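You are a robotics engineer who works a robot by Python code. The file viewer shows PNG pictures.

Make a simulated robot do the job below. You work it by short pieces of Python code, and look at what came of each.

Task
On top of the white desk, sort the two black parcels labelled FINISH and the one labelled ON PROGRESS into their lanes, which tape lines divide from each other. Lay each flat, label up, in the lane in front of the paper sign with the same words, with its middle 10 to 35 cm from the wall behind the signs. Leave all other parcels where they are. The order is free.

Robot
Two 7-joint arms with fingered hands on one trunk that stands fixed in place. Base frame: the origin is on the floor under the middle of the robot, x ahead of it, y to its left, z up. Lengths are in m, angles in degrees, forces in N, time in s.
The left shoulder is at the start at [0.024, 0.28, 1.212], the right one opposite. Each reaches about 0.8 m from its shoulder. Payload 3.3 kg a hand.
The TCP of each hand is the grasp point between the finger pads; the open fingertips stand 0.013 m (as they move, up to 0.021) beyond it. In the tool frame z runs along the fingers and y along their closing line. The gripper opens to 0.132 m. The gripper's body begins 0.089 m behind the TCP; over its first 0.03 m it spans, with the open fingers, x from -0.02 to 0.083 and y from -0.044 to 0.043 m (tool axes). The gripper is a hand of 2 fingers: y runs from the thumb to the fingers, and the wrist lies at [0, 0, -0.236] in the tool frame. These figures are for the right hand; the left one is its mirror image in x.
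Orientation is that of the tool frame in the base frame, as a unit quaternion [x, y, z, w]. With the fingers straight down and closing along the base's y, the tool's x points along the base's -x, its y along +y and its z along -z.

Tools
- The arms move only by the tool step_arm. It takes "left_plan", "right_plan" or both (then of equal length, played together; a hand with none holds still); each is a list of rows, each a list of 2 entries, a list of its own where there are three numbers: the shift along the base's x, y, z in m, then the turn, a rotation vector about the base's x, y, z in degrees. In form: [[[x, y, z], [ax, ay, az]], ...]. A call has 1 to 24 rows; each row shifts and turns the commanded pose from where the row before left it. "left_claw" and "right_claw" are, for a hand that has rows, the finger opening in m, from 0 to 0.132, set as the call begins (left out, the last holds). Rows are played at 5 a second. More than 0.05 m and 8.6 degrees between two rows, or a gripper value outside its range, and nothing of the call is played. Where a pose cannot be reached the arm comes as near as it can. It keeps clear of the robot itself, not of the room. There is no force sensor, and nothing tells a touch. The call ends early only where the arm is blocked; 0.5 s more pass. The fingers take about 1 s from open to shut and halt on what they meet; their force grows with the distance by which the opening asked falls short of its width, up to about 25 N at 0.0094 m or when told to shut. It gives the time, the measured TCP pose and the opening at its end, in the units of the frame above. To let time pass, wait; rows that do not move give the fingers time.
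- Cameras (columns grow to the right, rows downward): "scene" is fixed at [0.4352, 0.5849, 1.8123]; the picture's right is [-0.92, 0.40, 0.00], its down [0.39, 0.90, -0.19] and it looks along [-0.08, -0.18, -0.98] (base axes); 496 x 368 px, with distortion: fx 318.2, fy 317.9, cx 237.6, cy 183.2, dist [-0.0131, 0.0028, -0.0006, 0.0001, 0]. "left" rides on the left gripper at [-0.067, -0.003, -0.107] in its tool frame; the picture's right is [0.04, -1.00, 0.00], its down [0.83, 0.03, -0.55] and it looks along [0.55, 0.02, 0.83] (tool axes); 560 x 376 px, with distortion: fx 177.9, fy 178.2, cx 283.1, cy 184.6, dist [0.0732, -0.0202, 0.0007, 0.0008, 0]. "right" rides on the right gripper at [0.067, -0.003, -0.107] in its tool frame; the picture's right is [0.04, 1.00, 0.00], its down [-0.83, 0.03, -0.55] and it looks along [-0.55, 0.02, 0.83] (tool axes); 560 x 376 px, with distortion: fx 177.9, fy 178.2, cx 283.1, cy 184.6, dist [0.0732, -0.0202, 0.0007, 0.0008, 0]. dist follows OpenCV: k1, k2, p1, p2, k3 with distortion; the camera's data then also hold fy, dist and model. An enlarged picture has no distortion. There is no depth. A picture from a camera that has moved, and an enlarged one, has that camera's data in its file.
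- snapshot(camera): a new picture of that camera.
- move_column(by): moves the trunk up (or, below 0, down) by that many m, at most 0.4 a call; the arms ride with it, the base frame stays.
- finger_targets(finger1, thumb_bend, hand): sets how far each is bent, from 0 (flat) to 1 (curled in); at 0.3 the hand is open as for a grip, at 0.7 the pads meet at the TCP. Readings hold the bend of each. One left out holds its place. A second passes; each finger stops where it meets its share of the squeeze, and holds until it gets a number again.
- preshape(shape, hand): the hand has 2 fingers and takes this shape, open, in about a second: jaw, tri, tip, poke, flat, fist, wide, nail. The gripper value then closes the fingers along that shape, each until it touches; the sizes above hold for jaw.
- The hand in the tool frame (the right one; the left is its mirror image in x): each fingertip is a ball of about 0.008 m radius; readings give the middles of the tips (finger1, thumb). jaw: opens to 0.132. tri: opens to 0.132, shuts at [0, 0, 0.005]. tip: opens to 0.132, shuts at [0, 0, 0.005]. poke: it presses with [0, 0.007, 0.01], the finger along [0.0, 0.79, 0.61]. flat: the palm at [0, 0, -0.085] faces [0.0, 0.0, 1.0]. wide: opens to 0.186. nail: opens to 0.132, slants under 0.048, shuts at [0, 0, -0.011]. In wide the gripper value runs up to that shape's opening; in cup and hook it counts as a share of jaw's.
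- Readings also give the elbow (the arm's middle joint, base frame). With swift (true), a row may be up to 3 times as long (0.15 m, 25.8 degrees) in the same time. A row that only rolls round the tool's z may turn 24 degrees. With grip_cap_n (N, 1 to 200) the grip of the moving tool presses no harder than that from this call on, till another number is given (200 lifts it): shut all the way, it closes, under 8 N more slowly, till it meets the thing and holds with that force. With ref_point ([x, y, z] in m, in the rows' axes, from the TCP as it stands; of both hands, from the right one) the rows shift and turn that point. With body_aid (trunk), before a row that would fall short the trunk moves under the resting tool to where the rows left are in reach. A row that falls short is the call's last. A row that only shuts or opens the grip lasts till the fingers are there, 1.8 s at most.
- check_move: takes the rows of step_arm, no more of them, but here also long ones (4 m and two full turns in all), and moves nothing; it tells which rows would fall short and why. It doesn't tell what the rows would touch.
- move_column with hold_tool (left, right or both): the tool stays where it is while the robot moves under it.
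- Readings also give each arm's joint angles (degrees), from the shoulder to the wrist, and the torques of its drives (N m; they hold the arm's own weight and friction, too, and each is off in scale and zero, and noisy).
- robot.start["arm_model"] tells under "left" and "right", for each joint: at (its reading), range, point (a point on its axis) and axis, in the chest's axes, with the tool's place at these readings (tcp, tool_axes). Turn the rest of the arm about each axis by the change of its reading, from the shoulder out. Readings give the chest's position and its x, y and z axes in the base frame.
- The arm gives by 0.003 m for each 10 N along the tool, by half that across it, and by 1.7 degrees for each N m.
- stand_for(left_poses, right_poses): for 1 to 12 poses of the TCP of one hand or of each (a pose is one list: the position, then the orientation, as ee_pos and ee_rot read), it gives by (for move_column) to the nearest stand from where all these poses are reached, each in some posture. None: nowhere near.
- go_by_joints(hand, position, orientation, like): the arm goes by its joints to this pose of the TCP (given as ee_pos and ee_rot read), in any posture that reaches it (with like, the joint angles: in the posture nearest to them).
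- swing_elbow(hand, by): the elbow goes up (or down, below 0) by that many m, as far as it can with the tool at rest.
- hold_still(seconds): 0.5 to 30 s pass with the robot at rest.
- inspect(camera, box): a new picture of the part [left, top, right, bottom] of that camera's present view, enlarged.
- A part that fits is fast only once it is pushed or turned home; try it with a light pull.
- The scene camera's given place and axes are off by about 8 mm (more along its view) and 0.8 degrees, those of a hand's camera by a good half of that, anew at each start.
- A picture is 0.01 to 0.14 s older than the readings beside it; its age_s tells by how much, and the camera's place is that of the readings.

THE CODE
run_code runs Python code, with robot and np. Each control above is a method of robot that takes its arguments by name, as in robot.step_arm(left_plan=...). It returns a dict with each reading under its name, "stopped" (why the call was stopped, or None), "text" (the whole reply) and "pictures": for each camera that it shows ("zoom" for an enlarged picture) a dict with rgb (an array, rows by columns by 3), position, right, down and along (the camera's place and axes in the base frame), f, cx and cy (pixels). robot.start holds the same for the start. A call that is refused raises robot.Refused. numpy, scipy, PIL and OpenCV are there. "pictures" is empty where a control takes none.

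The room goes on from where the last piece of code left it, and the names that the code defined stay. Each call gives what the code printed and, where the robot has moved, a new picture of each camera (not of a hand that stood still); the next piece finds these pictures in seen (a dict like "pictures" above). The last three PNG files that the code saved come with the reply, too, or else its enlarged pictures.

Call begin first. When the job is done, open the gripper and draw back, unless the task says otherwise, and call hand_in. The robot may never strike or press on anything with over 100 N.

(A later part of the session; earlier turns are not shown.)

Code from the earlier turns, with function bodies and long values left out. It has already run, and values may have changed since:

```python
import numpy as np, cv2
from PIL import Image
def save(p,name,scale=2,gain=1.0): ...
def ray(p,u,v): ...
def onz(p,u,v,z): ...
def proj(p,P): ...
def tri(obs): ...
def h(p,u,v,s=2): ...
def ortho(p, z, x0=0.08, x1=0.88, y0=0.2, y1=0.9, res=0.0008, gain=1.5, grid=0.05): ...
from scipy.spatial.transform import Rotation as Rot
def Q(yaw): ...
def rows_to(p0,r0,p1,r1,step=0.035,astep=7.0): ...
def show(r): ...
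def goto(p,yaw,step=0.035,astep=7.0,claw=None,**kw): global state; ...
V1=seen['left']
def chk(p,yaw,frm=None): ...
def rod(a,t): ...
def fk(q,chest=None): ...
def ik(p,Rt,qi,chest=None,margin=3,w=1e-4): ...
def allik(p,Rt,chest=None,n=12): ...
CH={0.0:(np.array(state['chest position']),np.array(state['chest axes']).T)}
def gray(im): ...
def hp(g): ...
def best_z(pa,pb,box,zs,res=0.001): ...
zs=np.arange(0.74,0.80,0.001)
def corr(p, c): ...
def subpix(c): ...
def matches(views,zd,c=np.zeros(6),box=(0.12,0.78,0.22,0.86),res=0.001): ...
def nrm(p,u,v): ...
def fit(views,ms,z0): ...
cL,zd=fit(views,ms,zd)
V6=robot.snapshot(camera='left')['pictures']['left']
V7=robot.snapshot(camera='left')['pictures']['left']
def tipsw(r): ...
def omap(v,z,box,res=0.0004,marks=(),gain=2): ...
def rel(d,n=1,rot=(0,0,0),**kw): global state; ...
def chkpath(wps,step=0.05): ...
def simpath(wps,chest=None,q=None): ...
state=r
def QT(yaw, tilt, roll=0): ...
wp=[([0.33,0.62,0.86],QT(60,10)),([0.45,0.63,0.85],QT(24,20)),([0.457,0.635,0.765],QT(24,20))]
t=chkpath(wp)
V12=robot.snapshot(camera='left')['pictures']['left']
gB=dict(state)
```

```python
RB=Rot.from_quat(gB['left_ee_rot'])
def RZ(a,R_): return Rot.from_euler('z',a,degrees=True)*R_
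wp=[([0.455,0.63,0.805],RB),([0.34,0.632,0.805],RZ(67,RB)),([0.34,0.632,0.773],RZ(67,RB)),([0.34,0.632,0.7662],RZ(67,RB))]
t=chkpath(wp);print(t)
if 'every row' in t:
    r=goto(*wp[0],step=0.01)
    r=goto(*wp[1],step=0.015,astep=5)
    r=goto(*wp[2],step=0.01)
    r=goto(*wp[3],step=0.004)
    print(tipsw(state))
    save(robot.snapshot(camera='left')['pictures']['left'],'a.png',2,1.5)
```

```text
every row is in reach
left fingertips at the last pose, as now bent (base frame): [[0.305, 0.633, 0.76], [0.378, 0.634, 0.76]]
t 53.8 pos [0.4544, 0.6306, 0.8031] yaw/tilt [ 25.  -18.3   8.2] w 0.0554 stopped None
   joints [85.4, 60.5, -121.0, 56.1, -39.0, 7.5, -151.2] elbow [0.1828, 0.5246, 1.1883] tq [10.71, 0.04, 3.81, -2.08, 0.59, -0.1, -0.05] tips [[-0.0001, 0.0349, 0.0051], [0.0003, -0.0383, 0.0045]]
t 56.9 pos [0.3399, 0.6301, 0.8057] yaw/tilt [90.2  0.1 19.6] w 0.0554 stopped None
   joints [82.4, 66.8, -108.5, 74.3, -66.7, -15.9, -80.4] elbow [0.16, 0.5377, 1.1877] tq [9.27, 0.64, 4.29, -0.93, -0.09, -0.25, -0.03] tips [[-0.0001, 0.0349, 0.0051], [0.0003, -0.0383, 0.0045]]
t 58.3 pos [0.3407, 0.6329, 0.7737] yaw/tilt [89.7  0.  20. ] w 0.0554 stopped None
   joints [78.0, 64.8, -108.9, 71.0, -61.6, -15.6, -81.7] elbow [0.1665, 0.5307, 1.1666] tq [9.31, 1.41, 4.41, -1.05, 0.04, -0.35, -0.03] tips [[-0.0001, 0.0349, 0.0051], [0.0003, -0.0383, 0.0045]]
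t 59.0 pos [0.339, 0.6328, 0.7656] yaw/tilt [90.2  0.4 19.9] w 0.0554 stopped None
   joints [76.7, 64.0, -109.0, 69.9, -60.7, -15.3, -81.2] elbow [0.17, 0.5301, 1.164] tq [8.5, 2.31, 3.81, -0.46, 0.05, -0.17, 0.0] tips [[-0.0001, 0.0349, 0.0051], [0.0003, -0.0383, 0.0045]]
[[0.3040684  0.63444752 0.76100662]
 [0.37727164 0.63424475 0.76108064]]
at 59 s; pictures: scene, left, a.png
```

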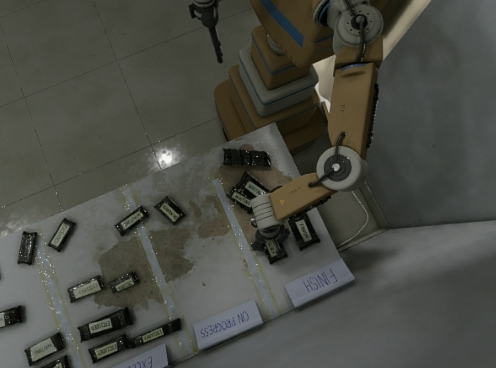

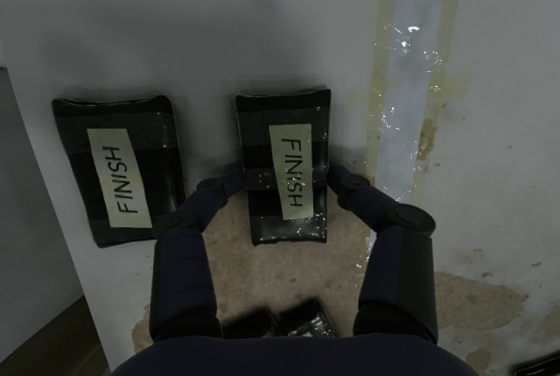

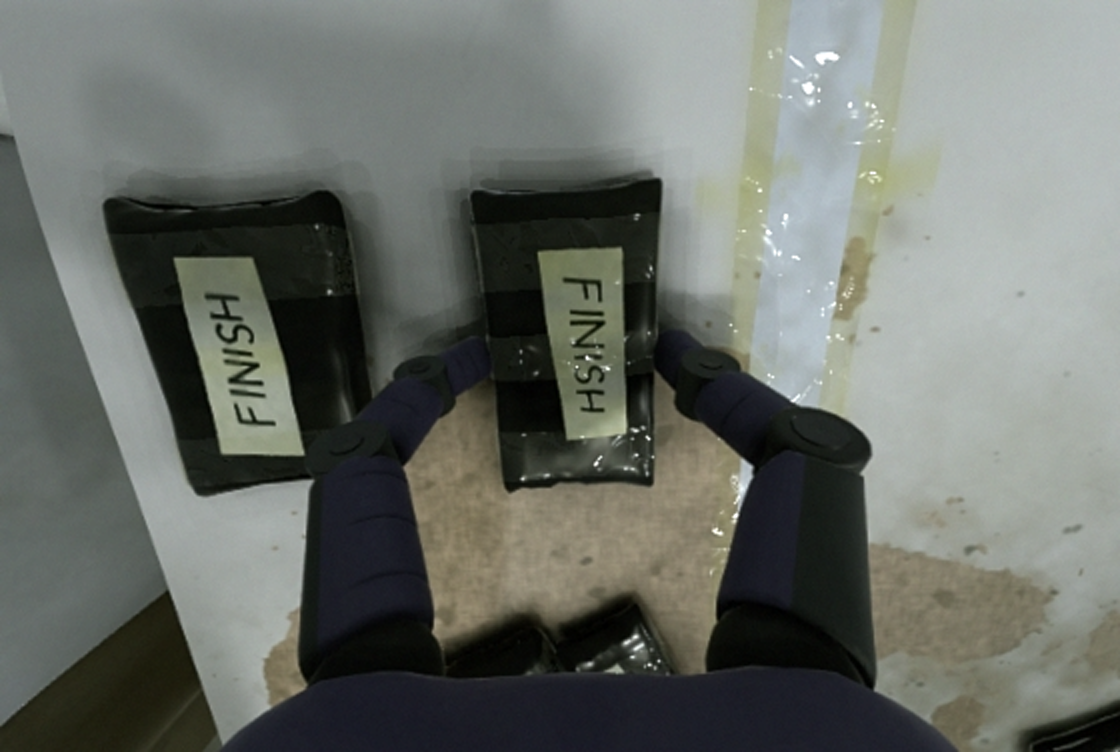

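```python
rel([0,0,0],left_claw=0.08)
rel([0,0,0],3)
r=goto([0.34,0.625,0.84],RZ(67,RB),step=0.015)
V13=robot.snapshot(camera='left')['pictures']['left']
Image.fromarray(omap(V13,0.76,(0.12,0.50,0.48,0.80),res=0.0005,gain=1.5)).save('a.png')
Image.fromarray(np.hstack([omap(v,0.762,(0.53,0.69,0.31,0.47),res=0.0004,gain=2.5) for v in (V1,V6,V7)])).save('b.png')
print(best_z(corr(V1,cL),corr(V6,cL),(0.585,0.625,0.365,0.42),zs,res=0.0005),best_z(corr(V7,cL),corr(V6,cL),(0.585,0.625,0.365,0.41),zs,res=0.0005))
qn=np.array([90,25,-125,50,-50,10,-110.])
for nm in (-0.1,):
  for t in (20,25,30):
    print('trunk',nm,'tilt',t)
    simpath([([0.607,0.39,0.764],QT(25,t)),([0.607,0.39,0.82],QT(25,t)),([0.55,0.59,0.80],QT(30,t)),([0.55,0.59,0.764],QT(30,t))],CH[nm],qn)
zz=robot.inspect(camera='scene',box=[140,180,200,240])['pictures']['zoom'];save(zz,'c.png',2,2)
```

```text
t 60.2 pos [0.3392, 0.6331, 0.7652] yaw/tilt [90.2  0.4 19.9] w 0.0808 stopped None
   joints [76.7, 63.9, -109.0, 69.7, -60.6, -15.2, -81.3] elbow [0.1678, 0.5307, 1.1635] tq [9.54, 2.32, 4.08, -0.78, 0.06, -0.33, -0.02] tips [[0.0005, 0.0476, 0.0059], [-0.0001, -0.0491, 0.0052]]
t 60.9 pos [0.3392, 0.6331, 0.7653] yaw/tilt [90.2  0.4 19.9] w 0.0815 stopped None
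   joints [76.7, 63.9, -109.0, 69.7, -60.6, -15.2, -81.3] elbow [0.1678, 0.5307, 1.1635] tq [9.58, 2.39, 3.94, -0.86, 0.0, -0.32, -0.01] tips [[0.0005, 0.0476, 0.0059], [-0.0001, -0.0491, 0.0052]]
t 63.1 pos [0.3407, 0.6238, 0.8384] yaw/tilt [90.2  0.3 19.8] w 0.0816 stopped None
   joints [87.3, 69.5, -104.7, 79.8, -75.4, -17.8, -78.5] elbow [0.1533, 0.5424, 1.1956] tq [8.84, -0.39, 4.74, -0.63, 0.02, -0.35, -0.01] tips [[0.0005, 0.0476, 0.0059], [-0.0001, -0.0491, 0.0052]]
(np.float32(0.7852601), np.float64(0.764), np.float32(0.877163), (np.int64(4), np.int64(5))) (np.float32(0.6182514), np.float64(0.763), np.float32(0.9140279), (np.int64(4), np.int64(7)))
trunk -0.1 tilt 20
[0.607, 0.39, 0.764]  0.0 [  96.   19. -133.   41.  -50.   15. -120.] [0.315 0.354 1.108]
[0.607, 0.39, 0.82]  0.0 [ 103.   21. -128.   44.  -59.   14. -124.] [0.311 0.362 1.142]
[0.55, 0.59, 0.8]  0.0 [  99.   39. -134.   33.  -51.   24. -141.] [0.272 0.446 1.117]
[0.55, 0.59, 0.764]  0.0 [  93.   37. -134.   29.  -46.   25. -139.] [0.276 0.439 1.091]
trunk -0.1 tilt 25
[0.607, 0.39, 0.764]  0.0 [  97.   24. -126.   53.  -50.    2. -119.] [0.307 0.378 1.113]
[0.607, 0.39, 0.82]  0.0 [ 104.   26. -123.   56.  -57.    2. -121.] [0.302 0.387 1.146]
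[0.55, 0.59, 0.8]  0.0 [ 102.   47. -129.   50.  -48.    9. -138.] [0.247 0.477 1.129]
[0.55, 0.59, 0.764]  0.0 [  96.   45. -129.   47.  -43.   10. -137.] [0.253 0.471 1.106]
trunk -0.1 tilt 30
[0.607, 0.39, 0.764]  0.0 [  98.   27. -129.   62.  -46.   -7. -114.] [0.302 0.391 1.119]
[0.607, 0.39, 0.82]  0.0 [ 104.   29. -123.   66.  -55.   -7. -116.] [0.295 0.402 1.149]
[0.55, 0.59, 0.8]  0.0 [ 104.   51. -130.   61.  -44.   -0. -134.] [0.229 0.495 1.133]
[0.55, 0.59, 0.764]  0.0 [  98.   50. -129.   58.  -39.   -0. -134.] [0.236 0.49  1.111]
at 63 s; pictures: scene, left, a.png, b.png, c.png
```

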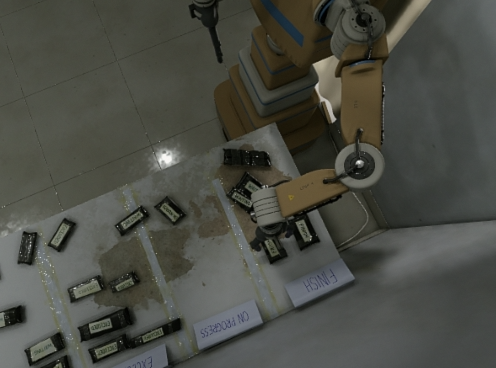

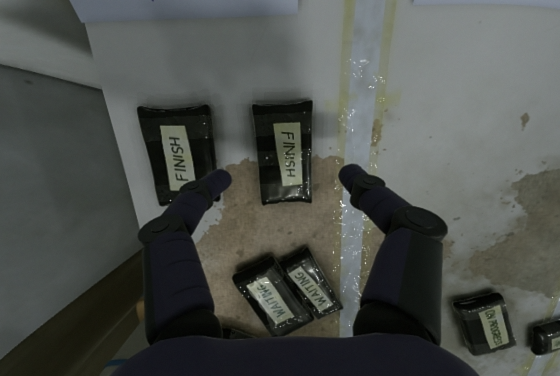

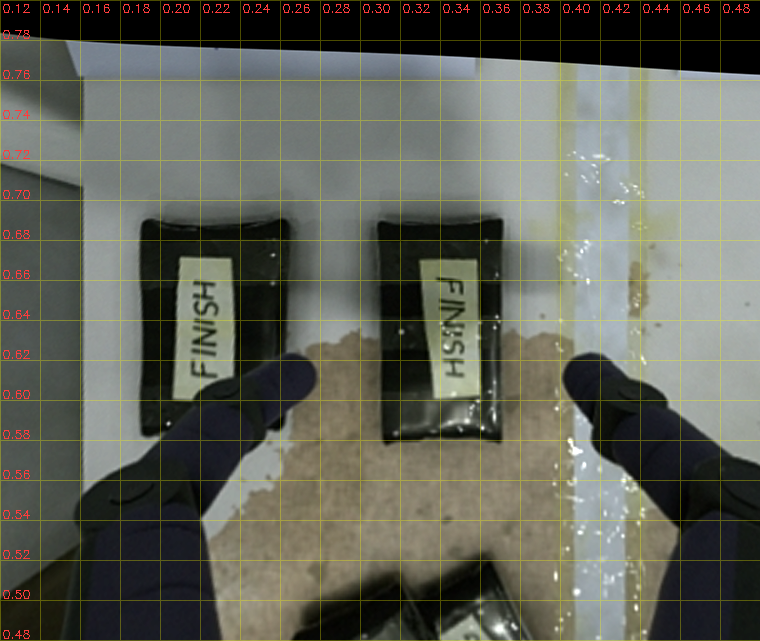

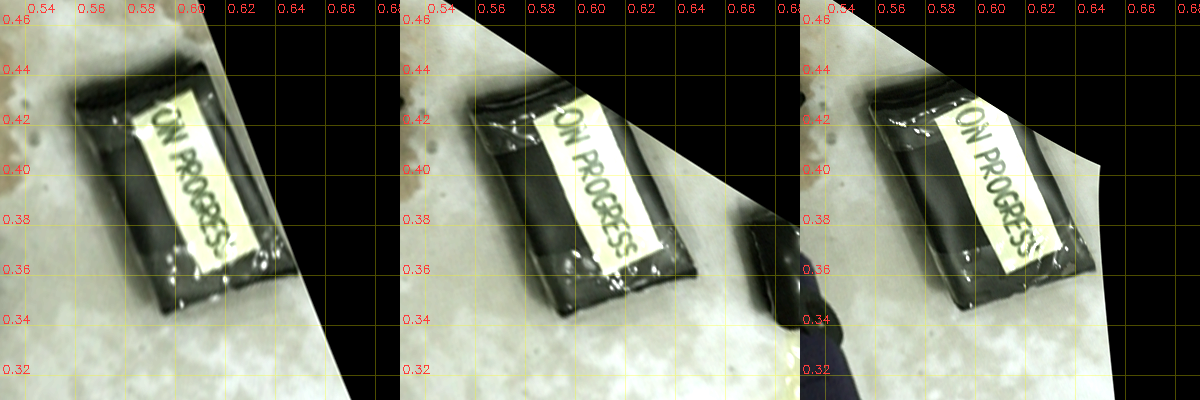

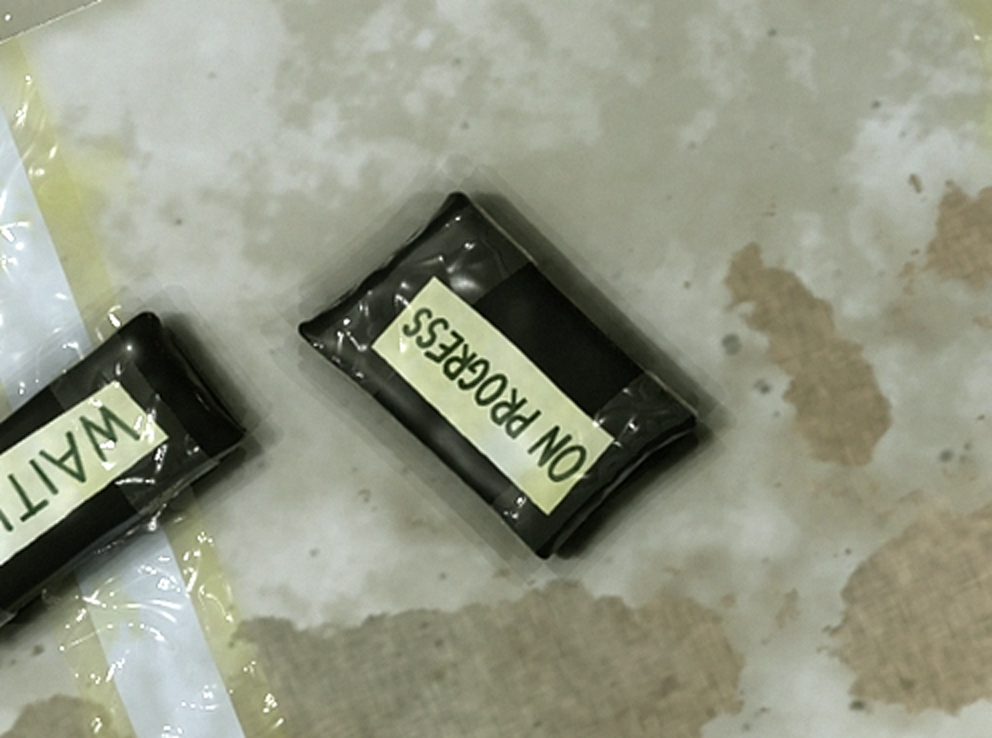

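```python
wp=[([0.48,0.48,0.85],QT(40,22))]
t=chkpath(wp);print(t)
r=goto(*wp[0],step=0.03,astep=6)
r=robot.move_column(by=-0.1,hold_tool='left');state=r;show(r);print(r['chest position'])
wp=[([0.595,0.392,0.84],QT(22,22)),([0.602,0.394,0.764],QT(22,22)),([0.602,0.394,0.80],QT(22,22)),([0.545,0.59,0.80],QT(30,22)),([0.545,0.59,0.764],QT(30,22))]
t=chkpath(wp);print(t)
if 'every row' in t:
    r=goto(*wp[0],step=0.025,astep=6,claw=0.118)
    V14=robot.snapshot(camera='left')['pictures']['left']
    Image.fromarray(omap(V14,0.758,(0.51,0.73,0.29,0.49),res=0.0003,marks=tipsw(state))).save('a.png')
```

```text
every row is in reach
left fingertips at the last pose, as now bent (base frame): [[0.451, 0.519, 0.845], [0.513, 0.444, 0.846]]
t 65.4 pos [0.4808, 0.4803, 0.8504] yaw/tilt [ 41.6 -16.8  14.2] w 0.0816 stopped None
   joints [92.1, 53.1, -108.4, 84.0, -64.5, -18.4, -110.4] elbow [0.2181, 0.4981, 1.2038] tq [11.76, -0.64, 5.52, -0.21, 0.38, -0.41, -0.02] tips [[0.0005, 0.0476, 0.0059], [-0.0001, -0.0491, 0.0052]]
t 67.4 pos [0.4804, 0.4816, 0.8514] yaw/tilt [ 41.7 -17.   14.1] w 0.0816 stopped None
   joints [106.1, 55.9, -103.0, 90.1, -80.9, -13.8, -107.2] elbow [0.2146, 0.5084, 1.1478] tq [10.99, -2.99, 5.51, -0.93, 0.34, -0.42, -0.05] tips [[0.0005, 0.0476, 0.0059], [-0.0001, -0.0491, 0.0052]]
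[0.0159, 0.0032, 1.112]
every row is in reach
left fingertips at the last pose, as now bent (base frame): [[0.523, 0.632, 0.758], [0.571, 0.548, 0.759]]
t 69.2 pos [0.5958, 0.3905, 0.8387] yaw/tilt [ 23.7 -20.1   8.3] w 0.1188 stopped None
   joints [105.4, 29.9, -114.3, 58.6, -65.9, 1.2, -127.3] elbow [0.2963, 0.405, 1.1505] tq [15.66, -1.16, 4.56, -1.59, 0.53, -0.35, 0.02] tips [[-0.0001, 0.0663, 0.0059], [-0.0001, -0.0678, 0.0051]]
at 69 s; pictures: scene, right, left, a.png
```

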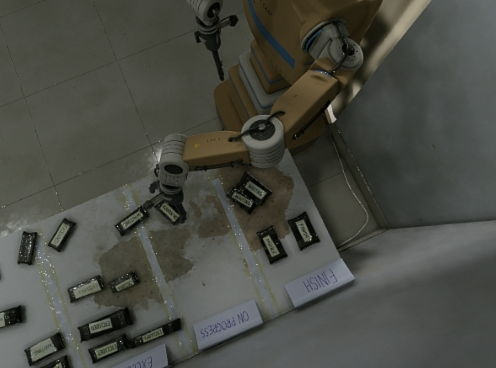

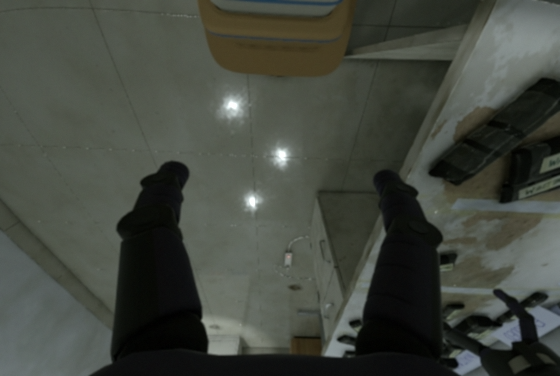

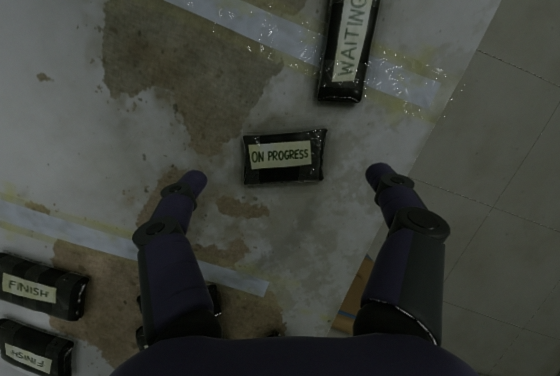

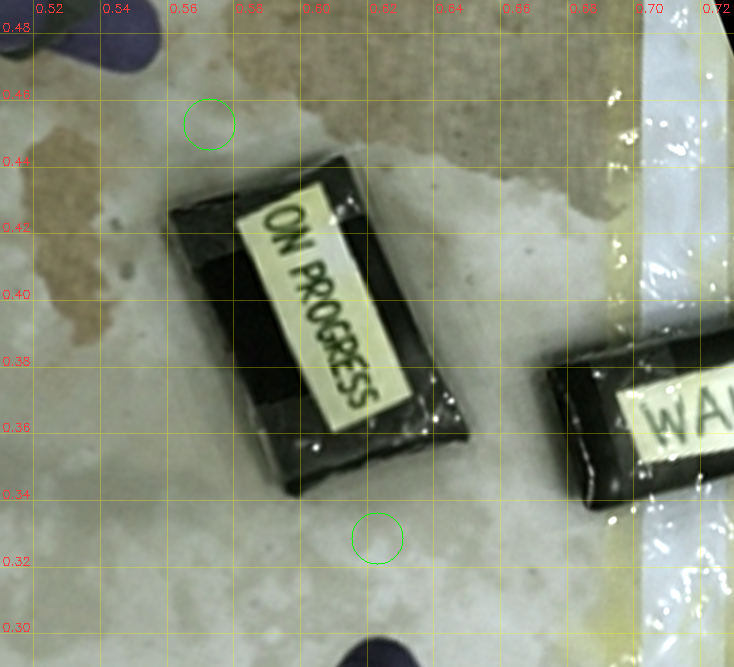

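```python
r=goto([0.6037,0.392,0.805],QT(22.5,22),step=0.015)
r=goto([0.6037,0.392,0.780],QT(22.5,22),step=0.01)
V15=robot.snapshot(camera='left')['pictures']['left']
print(tipsw(state))
Image.fromarray(omap(V15,0.758,(0.51,0.73,0.29,0.49),res=0.0003,marks=tipsw(state))).save('a.png')
```

```text
t 70.4 pos [0.6036, 0.3921, 0.8062] yaw/tilt [ 24.2 -20.1   9.5] w 0.1188 stopped None
   joints [100.9, 27.2, -115.7, 53.1, -62.0, 1.0, -128.4] elbow [0.302, 0.392, 1.1299] tq [16.16, -0.95, 4.15, -1.7, 0.51, -0.37, 0.01] tips [[-0.0001, 0.0663, 0.0059], [-0.0001, -0.0678, 0.0051]]
t 71.8 pos [0.6026, 0.3935, 0.7803] yaw/tilt [ 23.6 -20.4   8.5] w 0.1188 stopped None
   joints [97.6, 27.7, -115.9, 52.3, -58.3, 0.4, -129.0] elbow [0.3008, 0.3921, 1.1158] tq [15.37, -1.02, 3.83, -1.53, 0.46, -0.26, -0.04] tips [[-0.0001, 0.0663, 0.0059], [-0.0001, -0.0678, 0.0051]]
[[0.57984919 0.45579775 0.77465189]
 [0.62992676 0.33140204 0.77583323]]
at 72 s; pictures: scene, left, a.png
```

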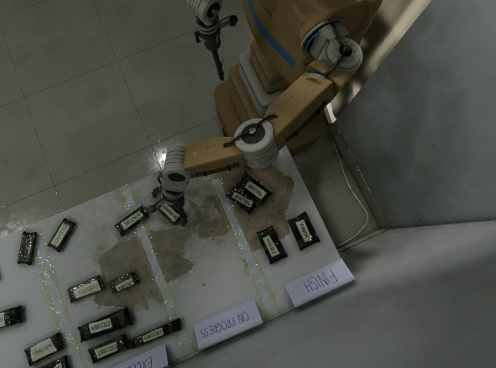

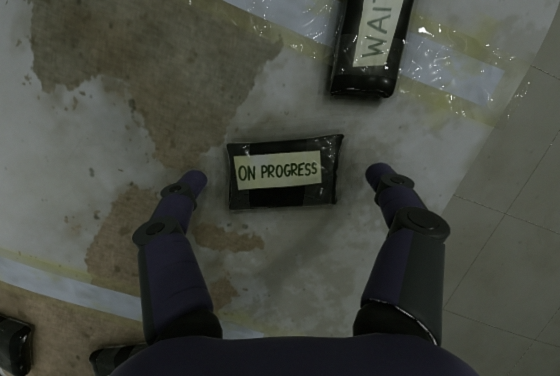

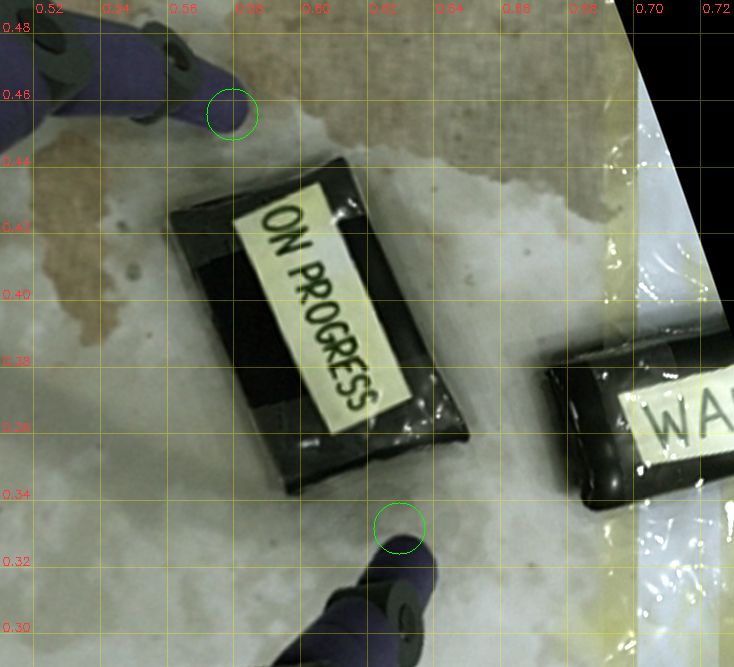

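```python
rel([0.0008,-0.001,-0.011],2)
rel([0,0,-(state['left_ee_pos'][2]-0.7642)],2)
print(tipsw(state))
rel([0,0,0],left_claw=0.0,grip_cap_n=12)
rel([0,0,0],4)
save(robot.snapshot(camera='left')['pictures']['left'],'a.png',2,1.7)
gC=dict(state)
if 0.075<state['left_gripper_width']<0.1:
    rel([0,0,0.015],4)
    save(robot.snapshot(camera='left')['pictures']['left'],'b.png',2,1.7)
```

```text
t 72.5 pos [0.6044, 0.3914, 0.768] yaw/tilt [ 23.8 -20.4   8.6] w 0.1188 stopped None
   joints [96.0, 26.9, -116.2, 50.9, -57.0, 0.5, -129.2] elbow [0.3029, 0.3878, 1.1096] tq [15.89, -0.85, 3.85, -1.51, 0.52, -0.34, -0.03] tips [[-0.0001, 0.0663, 0.0059], [-0.0001, -0.0678, 0.0051]]
t 73.2 pos [0.6031, 0.3914, 0.7637] yaw/tilt [ 23.6 -20.4   8.6] w 0.1188 stopped None
   joints [95.5, 26.8, -116.2, 50.8, -56.5, 0.2, -129.2] elbow [0.3011, 0.3888, 1.1061] tq [15.71, -0.19, 3.43, -1.42, 0.35, -0.27, 0.01] tips [[-0.0001, 0.0663, 0.0059], [-0.0001, -0.0678, 0.0051]]
[[0.58032365 0.45369994 0.75818052]
 [0.63044841 0.32932106 0.75910328]]
t 74.3 pos [0.6029, 0.3917, 0.764] yaw/tilt [ 23.7 -20.4   8.7] w 0.1037 stopped None
   joints [95.5, 26.8, -116.3, 50.8, -56.6, 0.2, -129.2] elbow [0.3055, 0.3891, 1.1056] tq [15.08, -1.49, 3.62, -1.54, 0.54, -0.1, -0.01] tips [[-0.0008, 0.0581, 0.005], [0.0004, -0.0649, 0.0045]]
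t 75.6 pos [0.603, 0.393, 0.7637] yaw/tilt [ 23.8 -20.4   8.6] w 0.0902 stopped None
   joints [95.6, 26.7, -116.3, 50.7, -56.7, 0.2, -129.2] elbow [0.3055, 0.3891, 1.1056] tq [14.58, -1.69, 3.56, -1.25, 0.58, 0.21, 0.01] tips [[-0.0003, 0.0461, 0.0052], [0.0004, -0.0649, 0.0045]]
t 77.5 pos [0.6037, 0.3922, 0.7794] yaw/tilt [ 23.7 -20.6   8.4] w 0.0542 stopped None
   joints [97.5, 27.6, -115.8, 52.4, -58.3, 0.3, -128.9] elbow [0.3013, 0.3914, 1.1151] tq [14.97, -1.09, 3.58, -1.25, 0.16, -0.22, -0.03] tips [[0.0002, 0.0243, 0.0043], [-0.0002, -0.0432, 0.0051]]
at 77 s; pictures: scene, left, a.png, b.png
```

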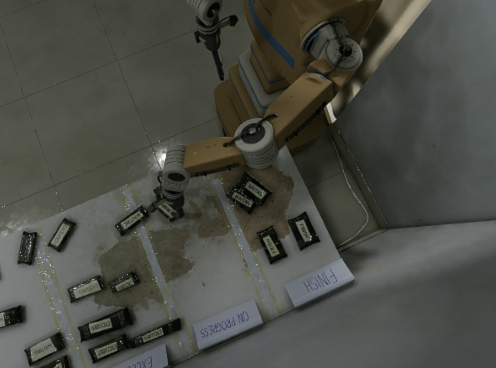

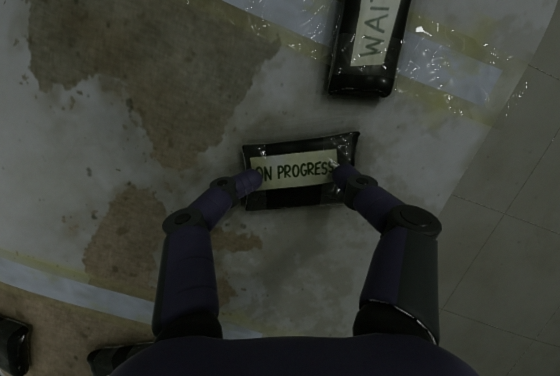

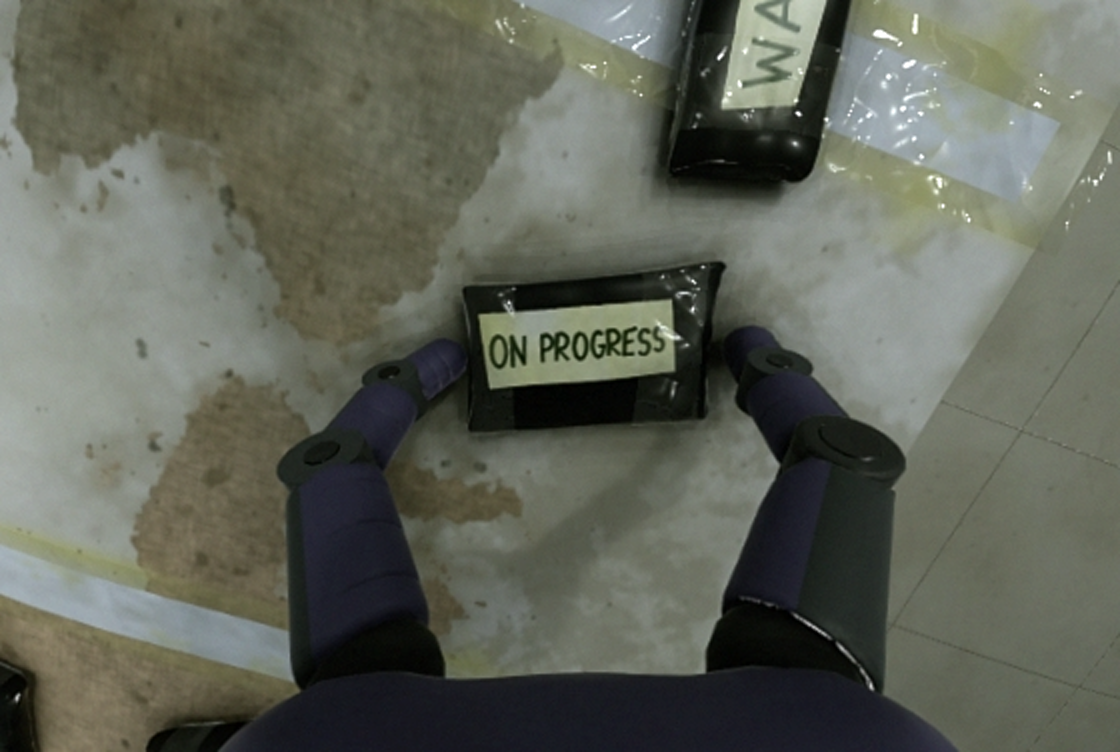

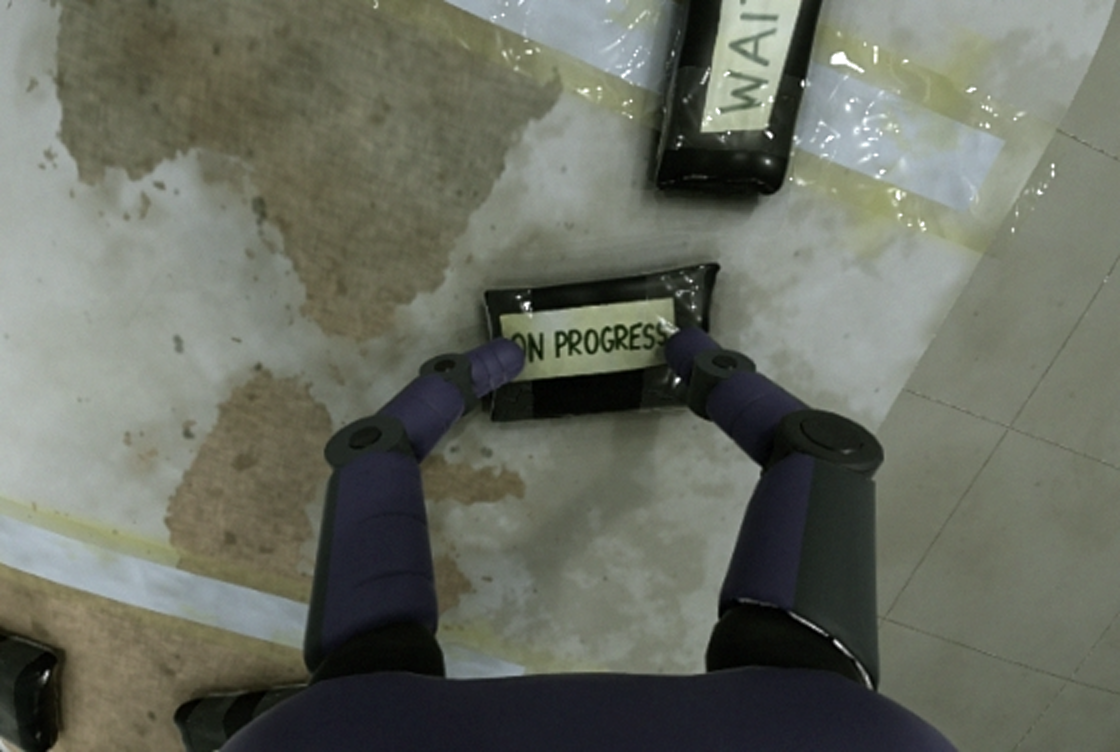

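```python
rel([0,0,0.006],1,left_claw=0.108)
rel([0,0,0],3)
V16=robot.snapshot(camera='left')['pictures']['left']
print(tipsw(state))
Image.fromarray(omap(V16,0.758,(0.51,0.73,0.29,0.49),res=0.0003,marks=tipsw(state))).save('a.png')
zl=robot.inspect(camera='left',box=[200,110,400,230])['pictures']['zoom'];save(zl,'b.png',2,2.5)
zr=robot.inspect(camera='right',box=[415,235,485,290])['pictures']['zoom'];save(zr,'c.png',2,2.0)
```

```text
t 78.2 pos [0.6034, 0.3914, 0.7865] yaw/tilt [ 23.7 -20.4   8.5] w 0.0967 stopped None
   joints [98.3, 27.6, -115.7, 52.6, -59.1, 0.6, -128.9] elbow [0.302, 0.3899, 1.1196] tq [15.23, -1.59, 3.58, -2.02, 0.48, -0.2, -0.07] tips [[0.001, 0.0568, 0.0055], [-0.0003, -0.0604, 0.005]]
t 78.9 pos [0.6036, 0.3913, 0.7865] yaw/tilt [ 23.7 -20.4   8.5] w 0.1081 stopped None
   joints [98.3, 27.6, -115.7, 52.6, -59.0, 0.5, -128.9] elbow [0.302, 0.3899, 1.1196] tq [15.85, -1.08, 3.88, -1.79, 0.48, -0.26, -0.03] tips [[-0.0003, 0.0608, 0.0059], [0.0006, -0.0624, 0.0037]]
[[0.58297631 0.4485284  0.78092206]
 [0.62792021 0.33381438 0.78307352]]
at 79 s; pictures: scene, left, a.png, b.png, c.png
```

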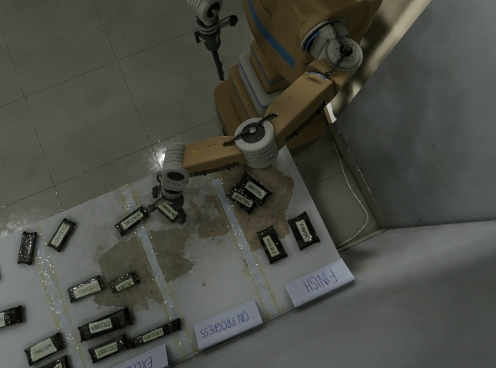

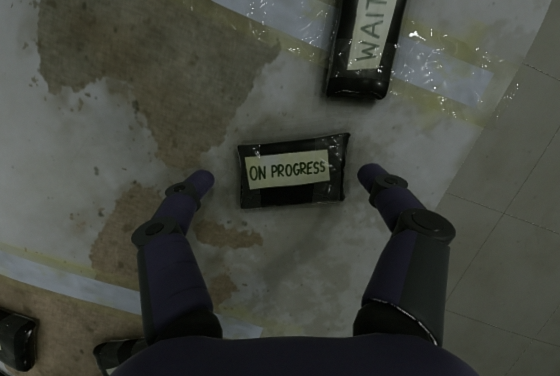

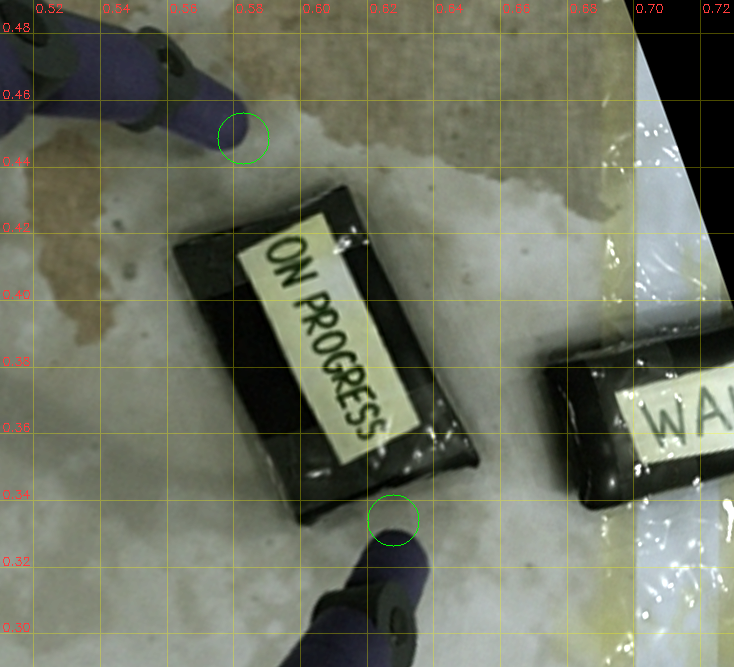

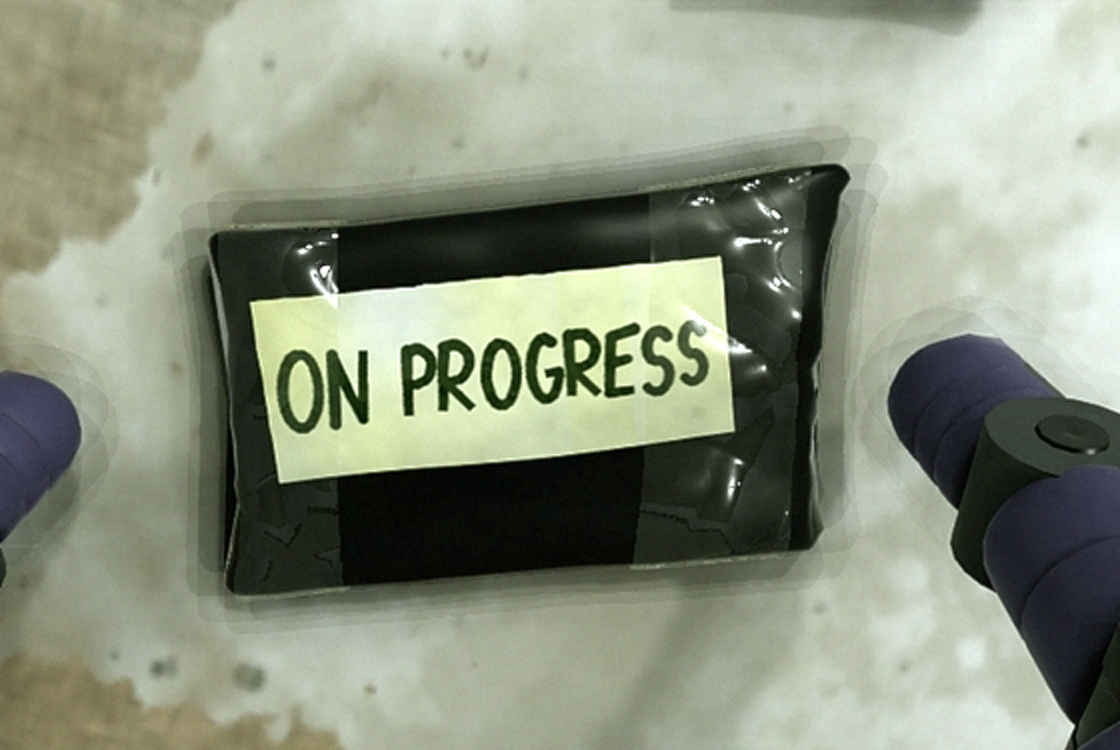

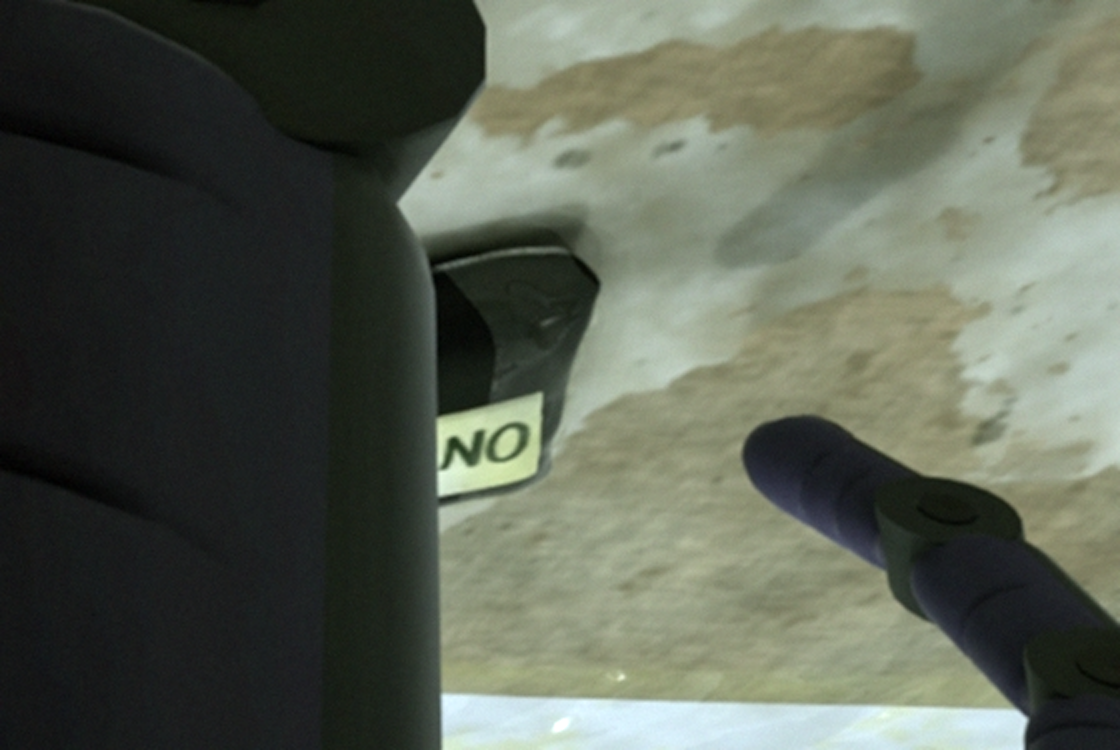

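```python
r=goto([0.6057,0.3832,0.780],QT(23.5,22),step=0.006)
r=goto([0.6057,0.3832,0.770],QT(23.5,22),step=0.005)
rel([0.6057-state['left_ee_pos'][0],0.3832-state['left_ee_pos'][1],0.7658-state['left_ee_pos'][2]],2)
print(tipsw(state))
rel([0,0,0],left_claw=0.0,grip_cap_n=12)
rel([0,0,0],4)
print(tipsw(state))
save(robot.snapshot(camera='left')['pictures']['left'],'a.png',2,1.7)
gC=dict(state)
```

```text
t 79.8 pos [0.606, 0.3827, 0.78] yaw/tilt [ 25.2 -20.2   8.8] w 0.1081 stopped None
   joints [97.2, 25.7, -115.6, 50.8, -59.1, 0.4, -127.3] elbow [0.3071, 0.3833, 1.111] tq [15.57, -1.31, 3.45, -1.66, 0.47, -0.23, 0.0] tips [[-0.0003, 0.0608, 0.0059], [0.0006, -0.0624, 0.0037]]
t 80.9 pos [0.6046, 0.383, 0.7699] yaw/tilt [ 25.  -20.2   9.2] w 0.1081 stopped None
   joints [96.0, 25.4, -115.9, 50.4, -58.0, -0.3, -127.3] elbow [0.3075, 0.3847, 1.1081] tq [14.96, -1.65, 3.66, -1.86, 0.53, -0.23, -0.02] tips [[-0.0003, 0.0608, 0.0059], [0.0006, -0.0624, 0.0037]]
t 81.7 pos [0.6064, 0.3851, 0.7653] yaw/tilt [ 25.1 -20.2   9.3] w 0.1081 stopped None
   joints [95.3, 24.9, -116.2, 49.0, -57.4, 0.1, -127.7] elbow [0.3074, 0.3778, 1.1033] tq [15.84, -1.15, 3.59, -1.69, 0.55, -0.29, -0.04] tips [[-0.0003, 0.0608, 0.0059], [0.0006, -0.0624, 0.0037]]
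[[0.58452536 0.44189551 0.76007408]
 [0.63197137 0.32818236 0.76151874]]
t 83.6 pos [0.6072, 0.3853, 0.7663] yaw/tilt [ 25.1 -20.3   9.3] w 0.0825 stopped None
   joints [95.4, 24.9, -116.1, 49.1, -57.4, 0.0, -127.7] elbow [0.31, 0.3801, 1.1059] tq [14.54, -0.24, 3.19, -1.09, 0.13, -0.16, -0.02] tips [[-0.0006, 0.0447, 0.0048], [-0.0007, -0.0573, 0.0052]]
t 84.6 pos [0.6075, 0.3841, 0.7696] yaw/tilt [ 25.1 -20.3   9.3] w 0.0729 stopped None
   joints [95.6, 24.5, -116.2, 48.5, -57.7, 0.5, -127.9] elbow [0.3084, 0.3761, 1.1072] tq [11.13, -1.6, 2.46, -0.49, -0.03, 0.49, -0.06] tips [[0.0002, 0.0408, 0.0048], [0.0003, -0.0536, 0.0051]]
[[0.59278178 0.42219581 0.76514994]
 [0.63031763 0.33558001 0.76467797]]
at 85 s; pictures: scene, left, a.png
```

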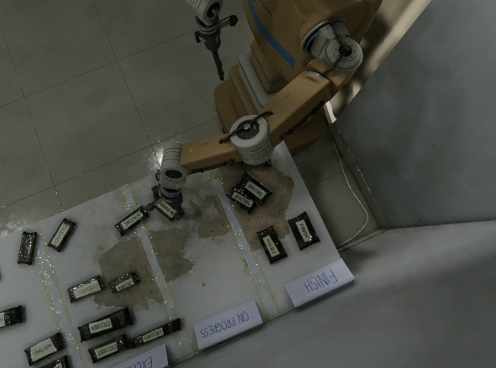

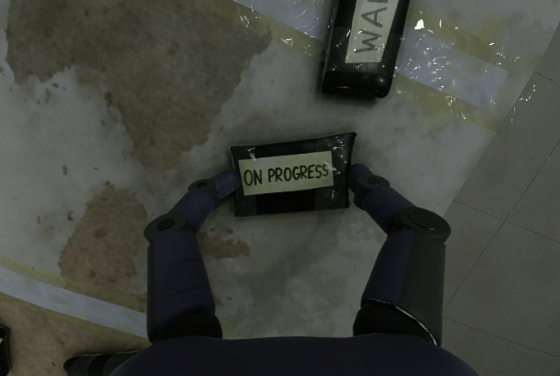

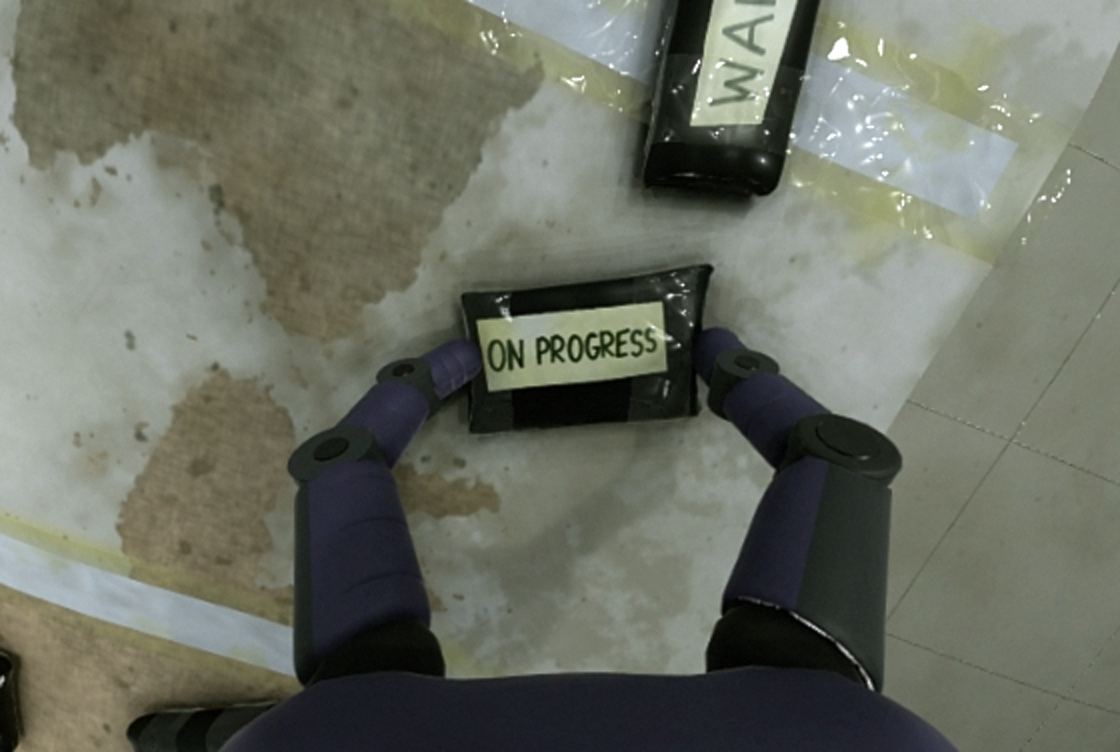

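```python
rel([0,0,0],left_claw=0.108)
rel([0,0,0],3)
rel([0,0,0.016],3)
V17=robot.snapshot(camera='left')['pictures']['left']
print(tipsw(state))
Image.fromarray(omap(V17,0.758,(0.51,0.73,0.29,0.49),res=0.0003,marks=tipsw(state))).save('a.png')
q=np.array(state['left_joint angles'])
print('slide');simpath([([0.555,0.425,0.766],QT(20,22)),([0.505,0.47,0.766],QT(15,22))],q=q)
print('regrasp')
for yw in (115,105):
  simpath([([0.505,0.47,0.83],QT(60,22)),([0.505,0.47,0.82],QT(yw,22)),([0.505,0.47,0.765],QT(yw,22)),([0.52,0.53,0.80],QT(70,22)),([0.545,0.59,0.80],QT(35,22)),([0.545,0.59,0.765],QT(35,22))],q=q)
```

```text
t 85.9 pos [0.6075, 0.3837, 0.7666] yaw/tilt [ 25.  -20.    9.2] w 0.1101 stopped None
   joints [95.3, 24.4, -116.3, 48.4, -57.7, 0.4, -127.8] elbow [0.3082, 0.3747, 1.1037] tq [15.92, -0.65, 3.65, -2.19, 0.48, -0.25, -0.04] tips [[0.0008, 0.0622, 0.0054], [-0.0001, -0.0626, 0.0037]]
t 86.6 pos [0.6075, 0.3838, 0.7666] yaw/tilt [ 25.1 -20.    9.3] w 0.1081 stopped None
   joints [95.3, 24.4, -116.3, 48.4, -57.7, 0.4, -127.8] elbow [0.3082, 0.3747, 1.1037] tq [15.95, -0.88, 3.52, -1.84, 0.45, -0.27, -0.05] tips [[0.0008, 0.0622, 0.0054], [0.0004, -0.0626, 0.0056]]
t 87.6 pos [0.6078, 0.3853, 0.7813] yaw/tilt [ 25.1 -20.    9.3] w 0.1081 stopped None
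   joints [97.3, 25.0, -116.0, 49.6, -59.5, 0.8, -127.8] elbow [0.3084, 0.3807, 1.1169] tq [15.96, -1.47, 3.36, -1.97, 0.38, -0.18, -0.05] tips [[0.0008, 0.0622, 0.0054], [0.0004, -0.0626, 0.0056]]
[[0.58412172 0.44284494 0.77614645]
 [0.63437459 0.32860935 0.77580078]]
slide
[0.555, 0.425, 0.766]  0.0 [  98.   41. -116.   70.  -56.   -6. -129.] [0.27  0.451 1.115]
[0.505, 0.47, 0.766]  0.0 [ 101.   56. -118.   84.  -53.   -9. -137.] [0.219 0.506 1.119]
regrasp
[0.505, 0.47, 0.83]  0.0 [ 109.   40. -119.   74.  -76.   -5.  -86.] [0.268 0.446 1.159]
[0.505, 0.47, 0.82]  0.0132 [  99.   12. -146.   24.  -82.   33.  -55.] [0.323 0.322 1.111]
[0.505, 0.47, 0.765]  0.0145 [  92.   11. -146.   23.  -75.   33.  -50.] [0.321 0.321 1.077]
[0.52, 0.53, 0.8]  0.0 [ 109.   31. -146.   57.  -58.   14.  -80.] [0.289 0.414 1.154]
[0.545, 0.59, 0.8]  0.0 [ 107.   41. -146.   49.  -43.   20. -124.] [0.261 0.46  1.14 ]
[0.545, 0.59, 0.765]  0.0 [ 102.   40. -146.   47.  -38.   19. -122.] [0.267 0.456 1.117]
[0.505, 0.47, 0.83]  0.0 [ 109.   40. -119.   74.  -76.   -5.  -86.] [0.268 0.446 1.159]
[0.505, 0.47, 0.82]  0.0026 [  98.   11. -146.   24.  -81.   32.  -64.] [0.323 0.32  1.109]
[0.505, 0.47, 0.765]  0.004 [  92.   11. -146.   22.  -74.   31.  -59.] [0.321 0.319 1.075]
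[0.52, 0.53, 0.8]  0.0 [ 109.   31. -146.   57.  -58.   14.  -80.] [0.289 0.414 1.154]
[0.545, 0.59, 0.8]  0.0 [ 107.   41. -146.   49.  -43.   20. -124.] [0.261 0.46  1.14 ]
[0.545, 0.59, 0.765]  0.0 [ 102.   40. -146.   47.  -38.   19. -122.] [0.267 0.456 1.117]
at 88 s; pictures: scene, left, a.png
```

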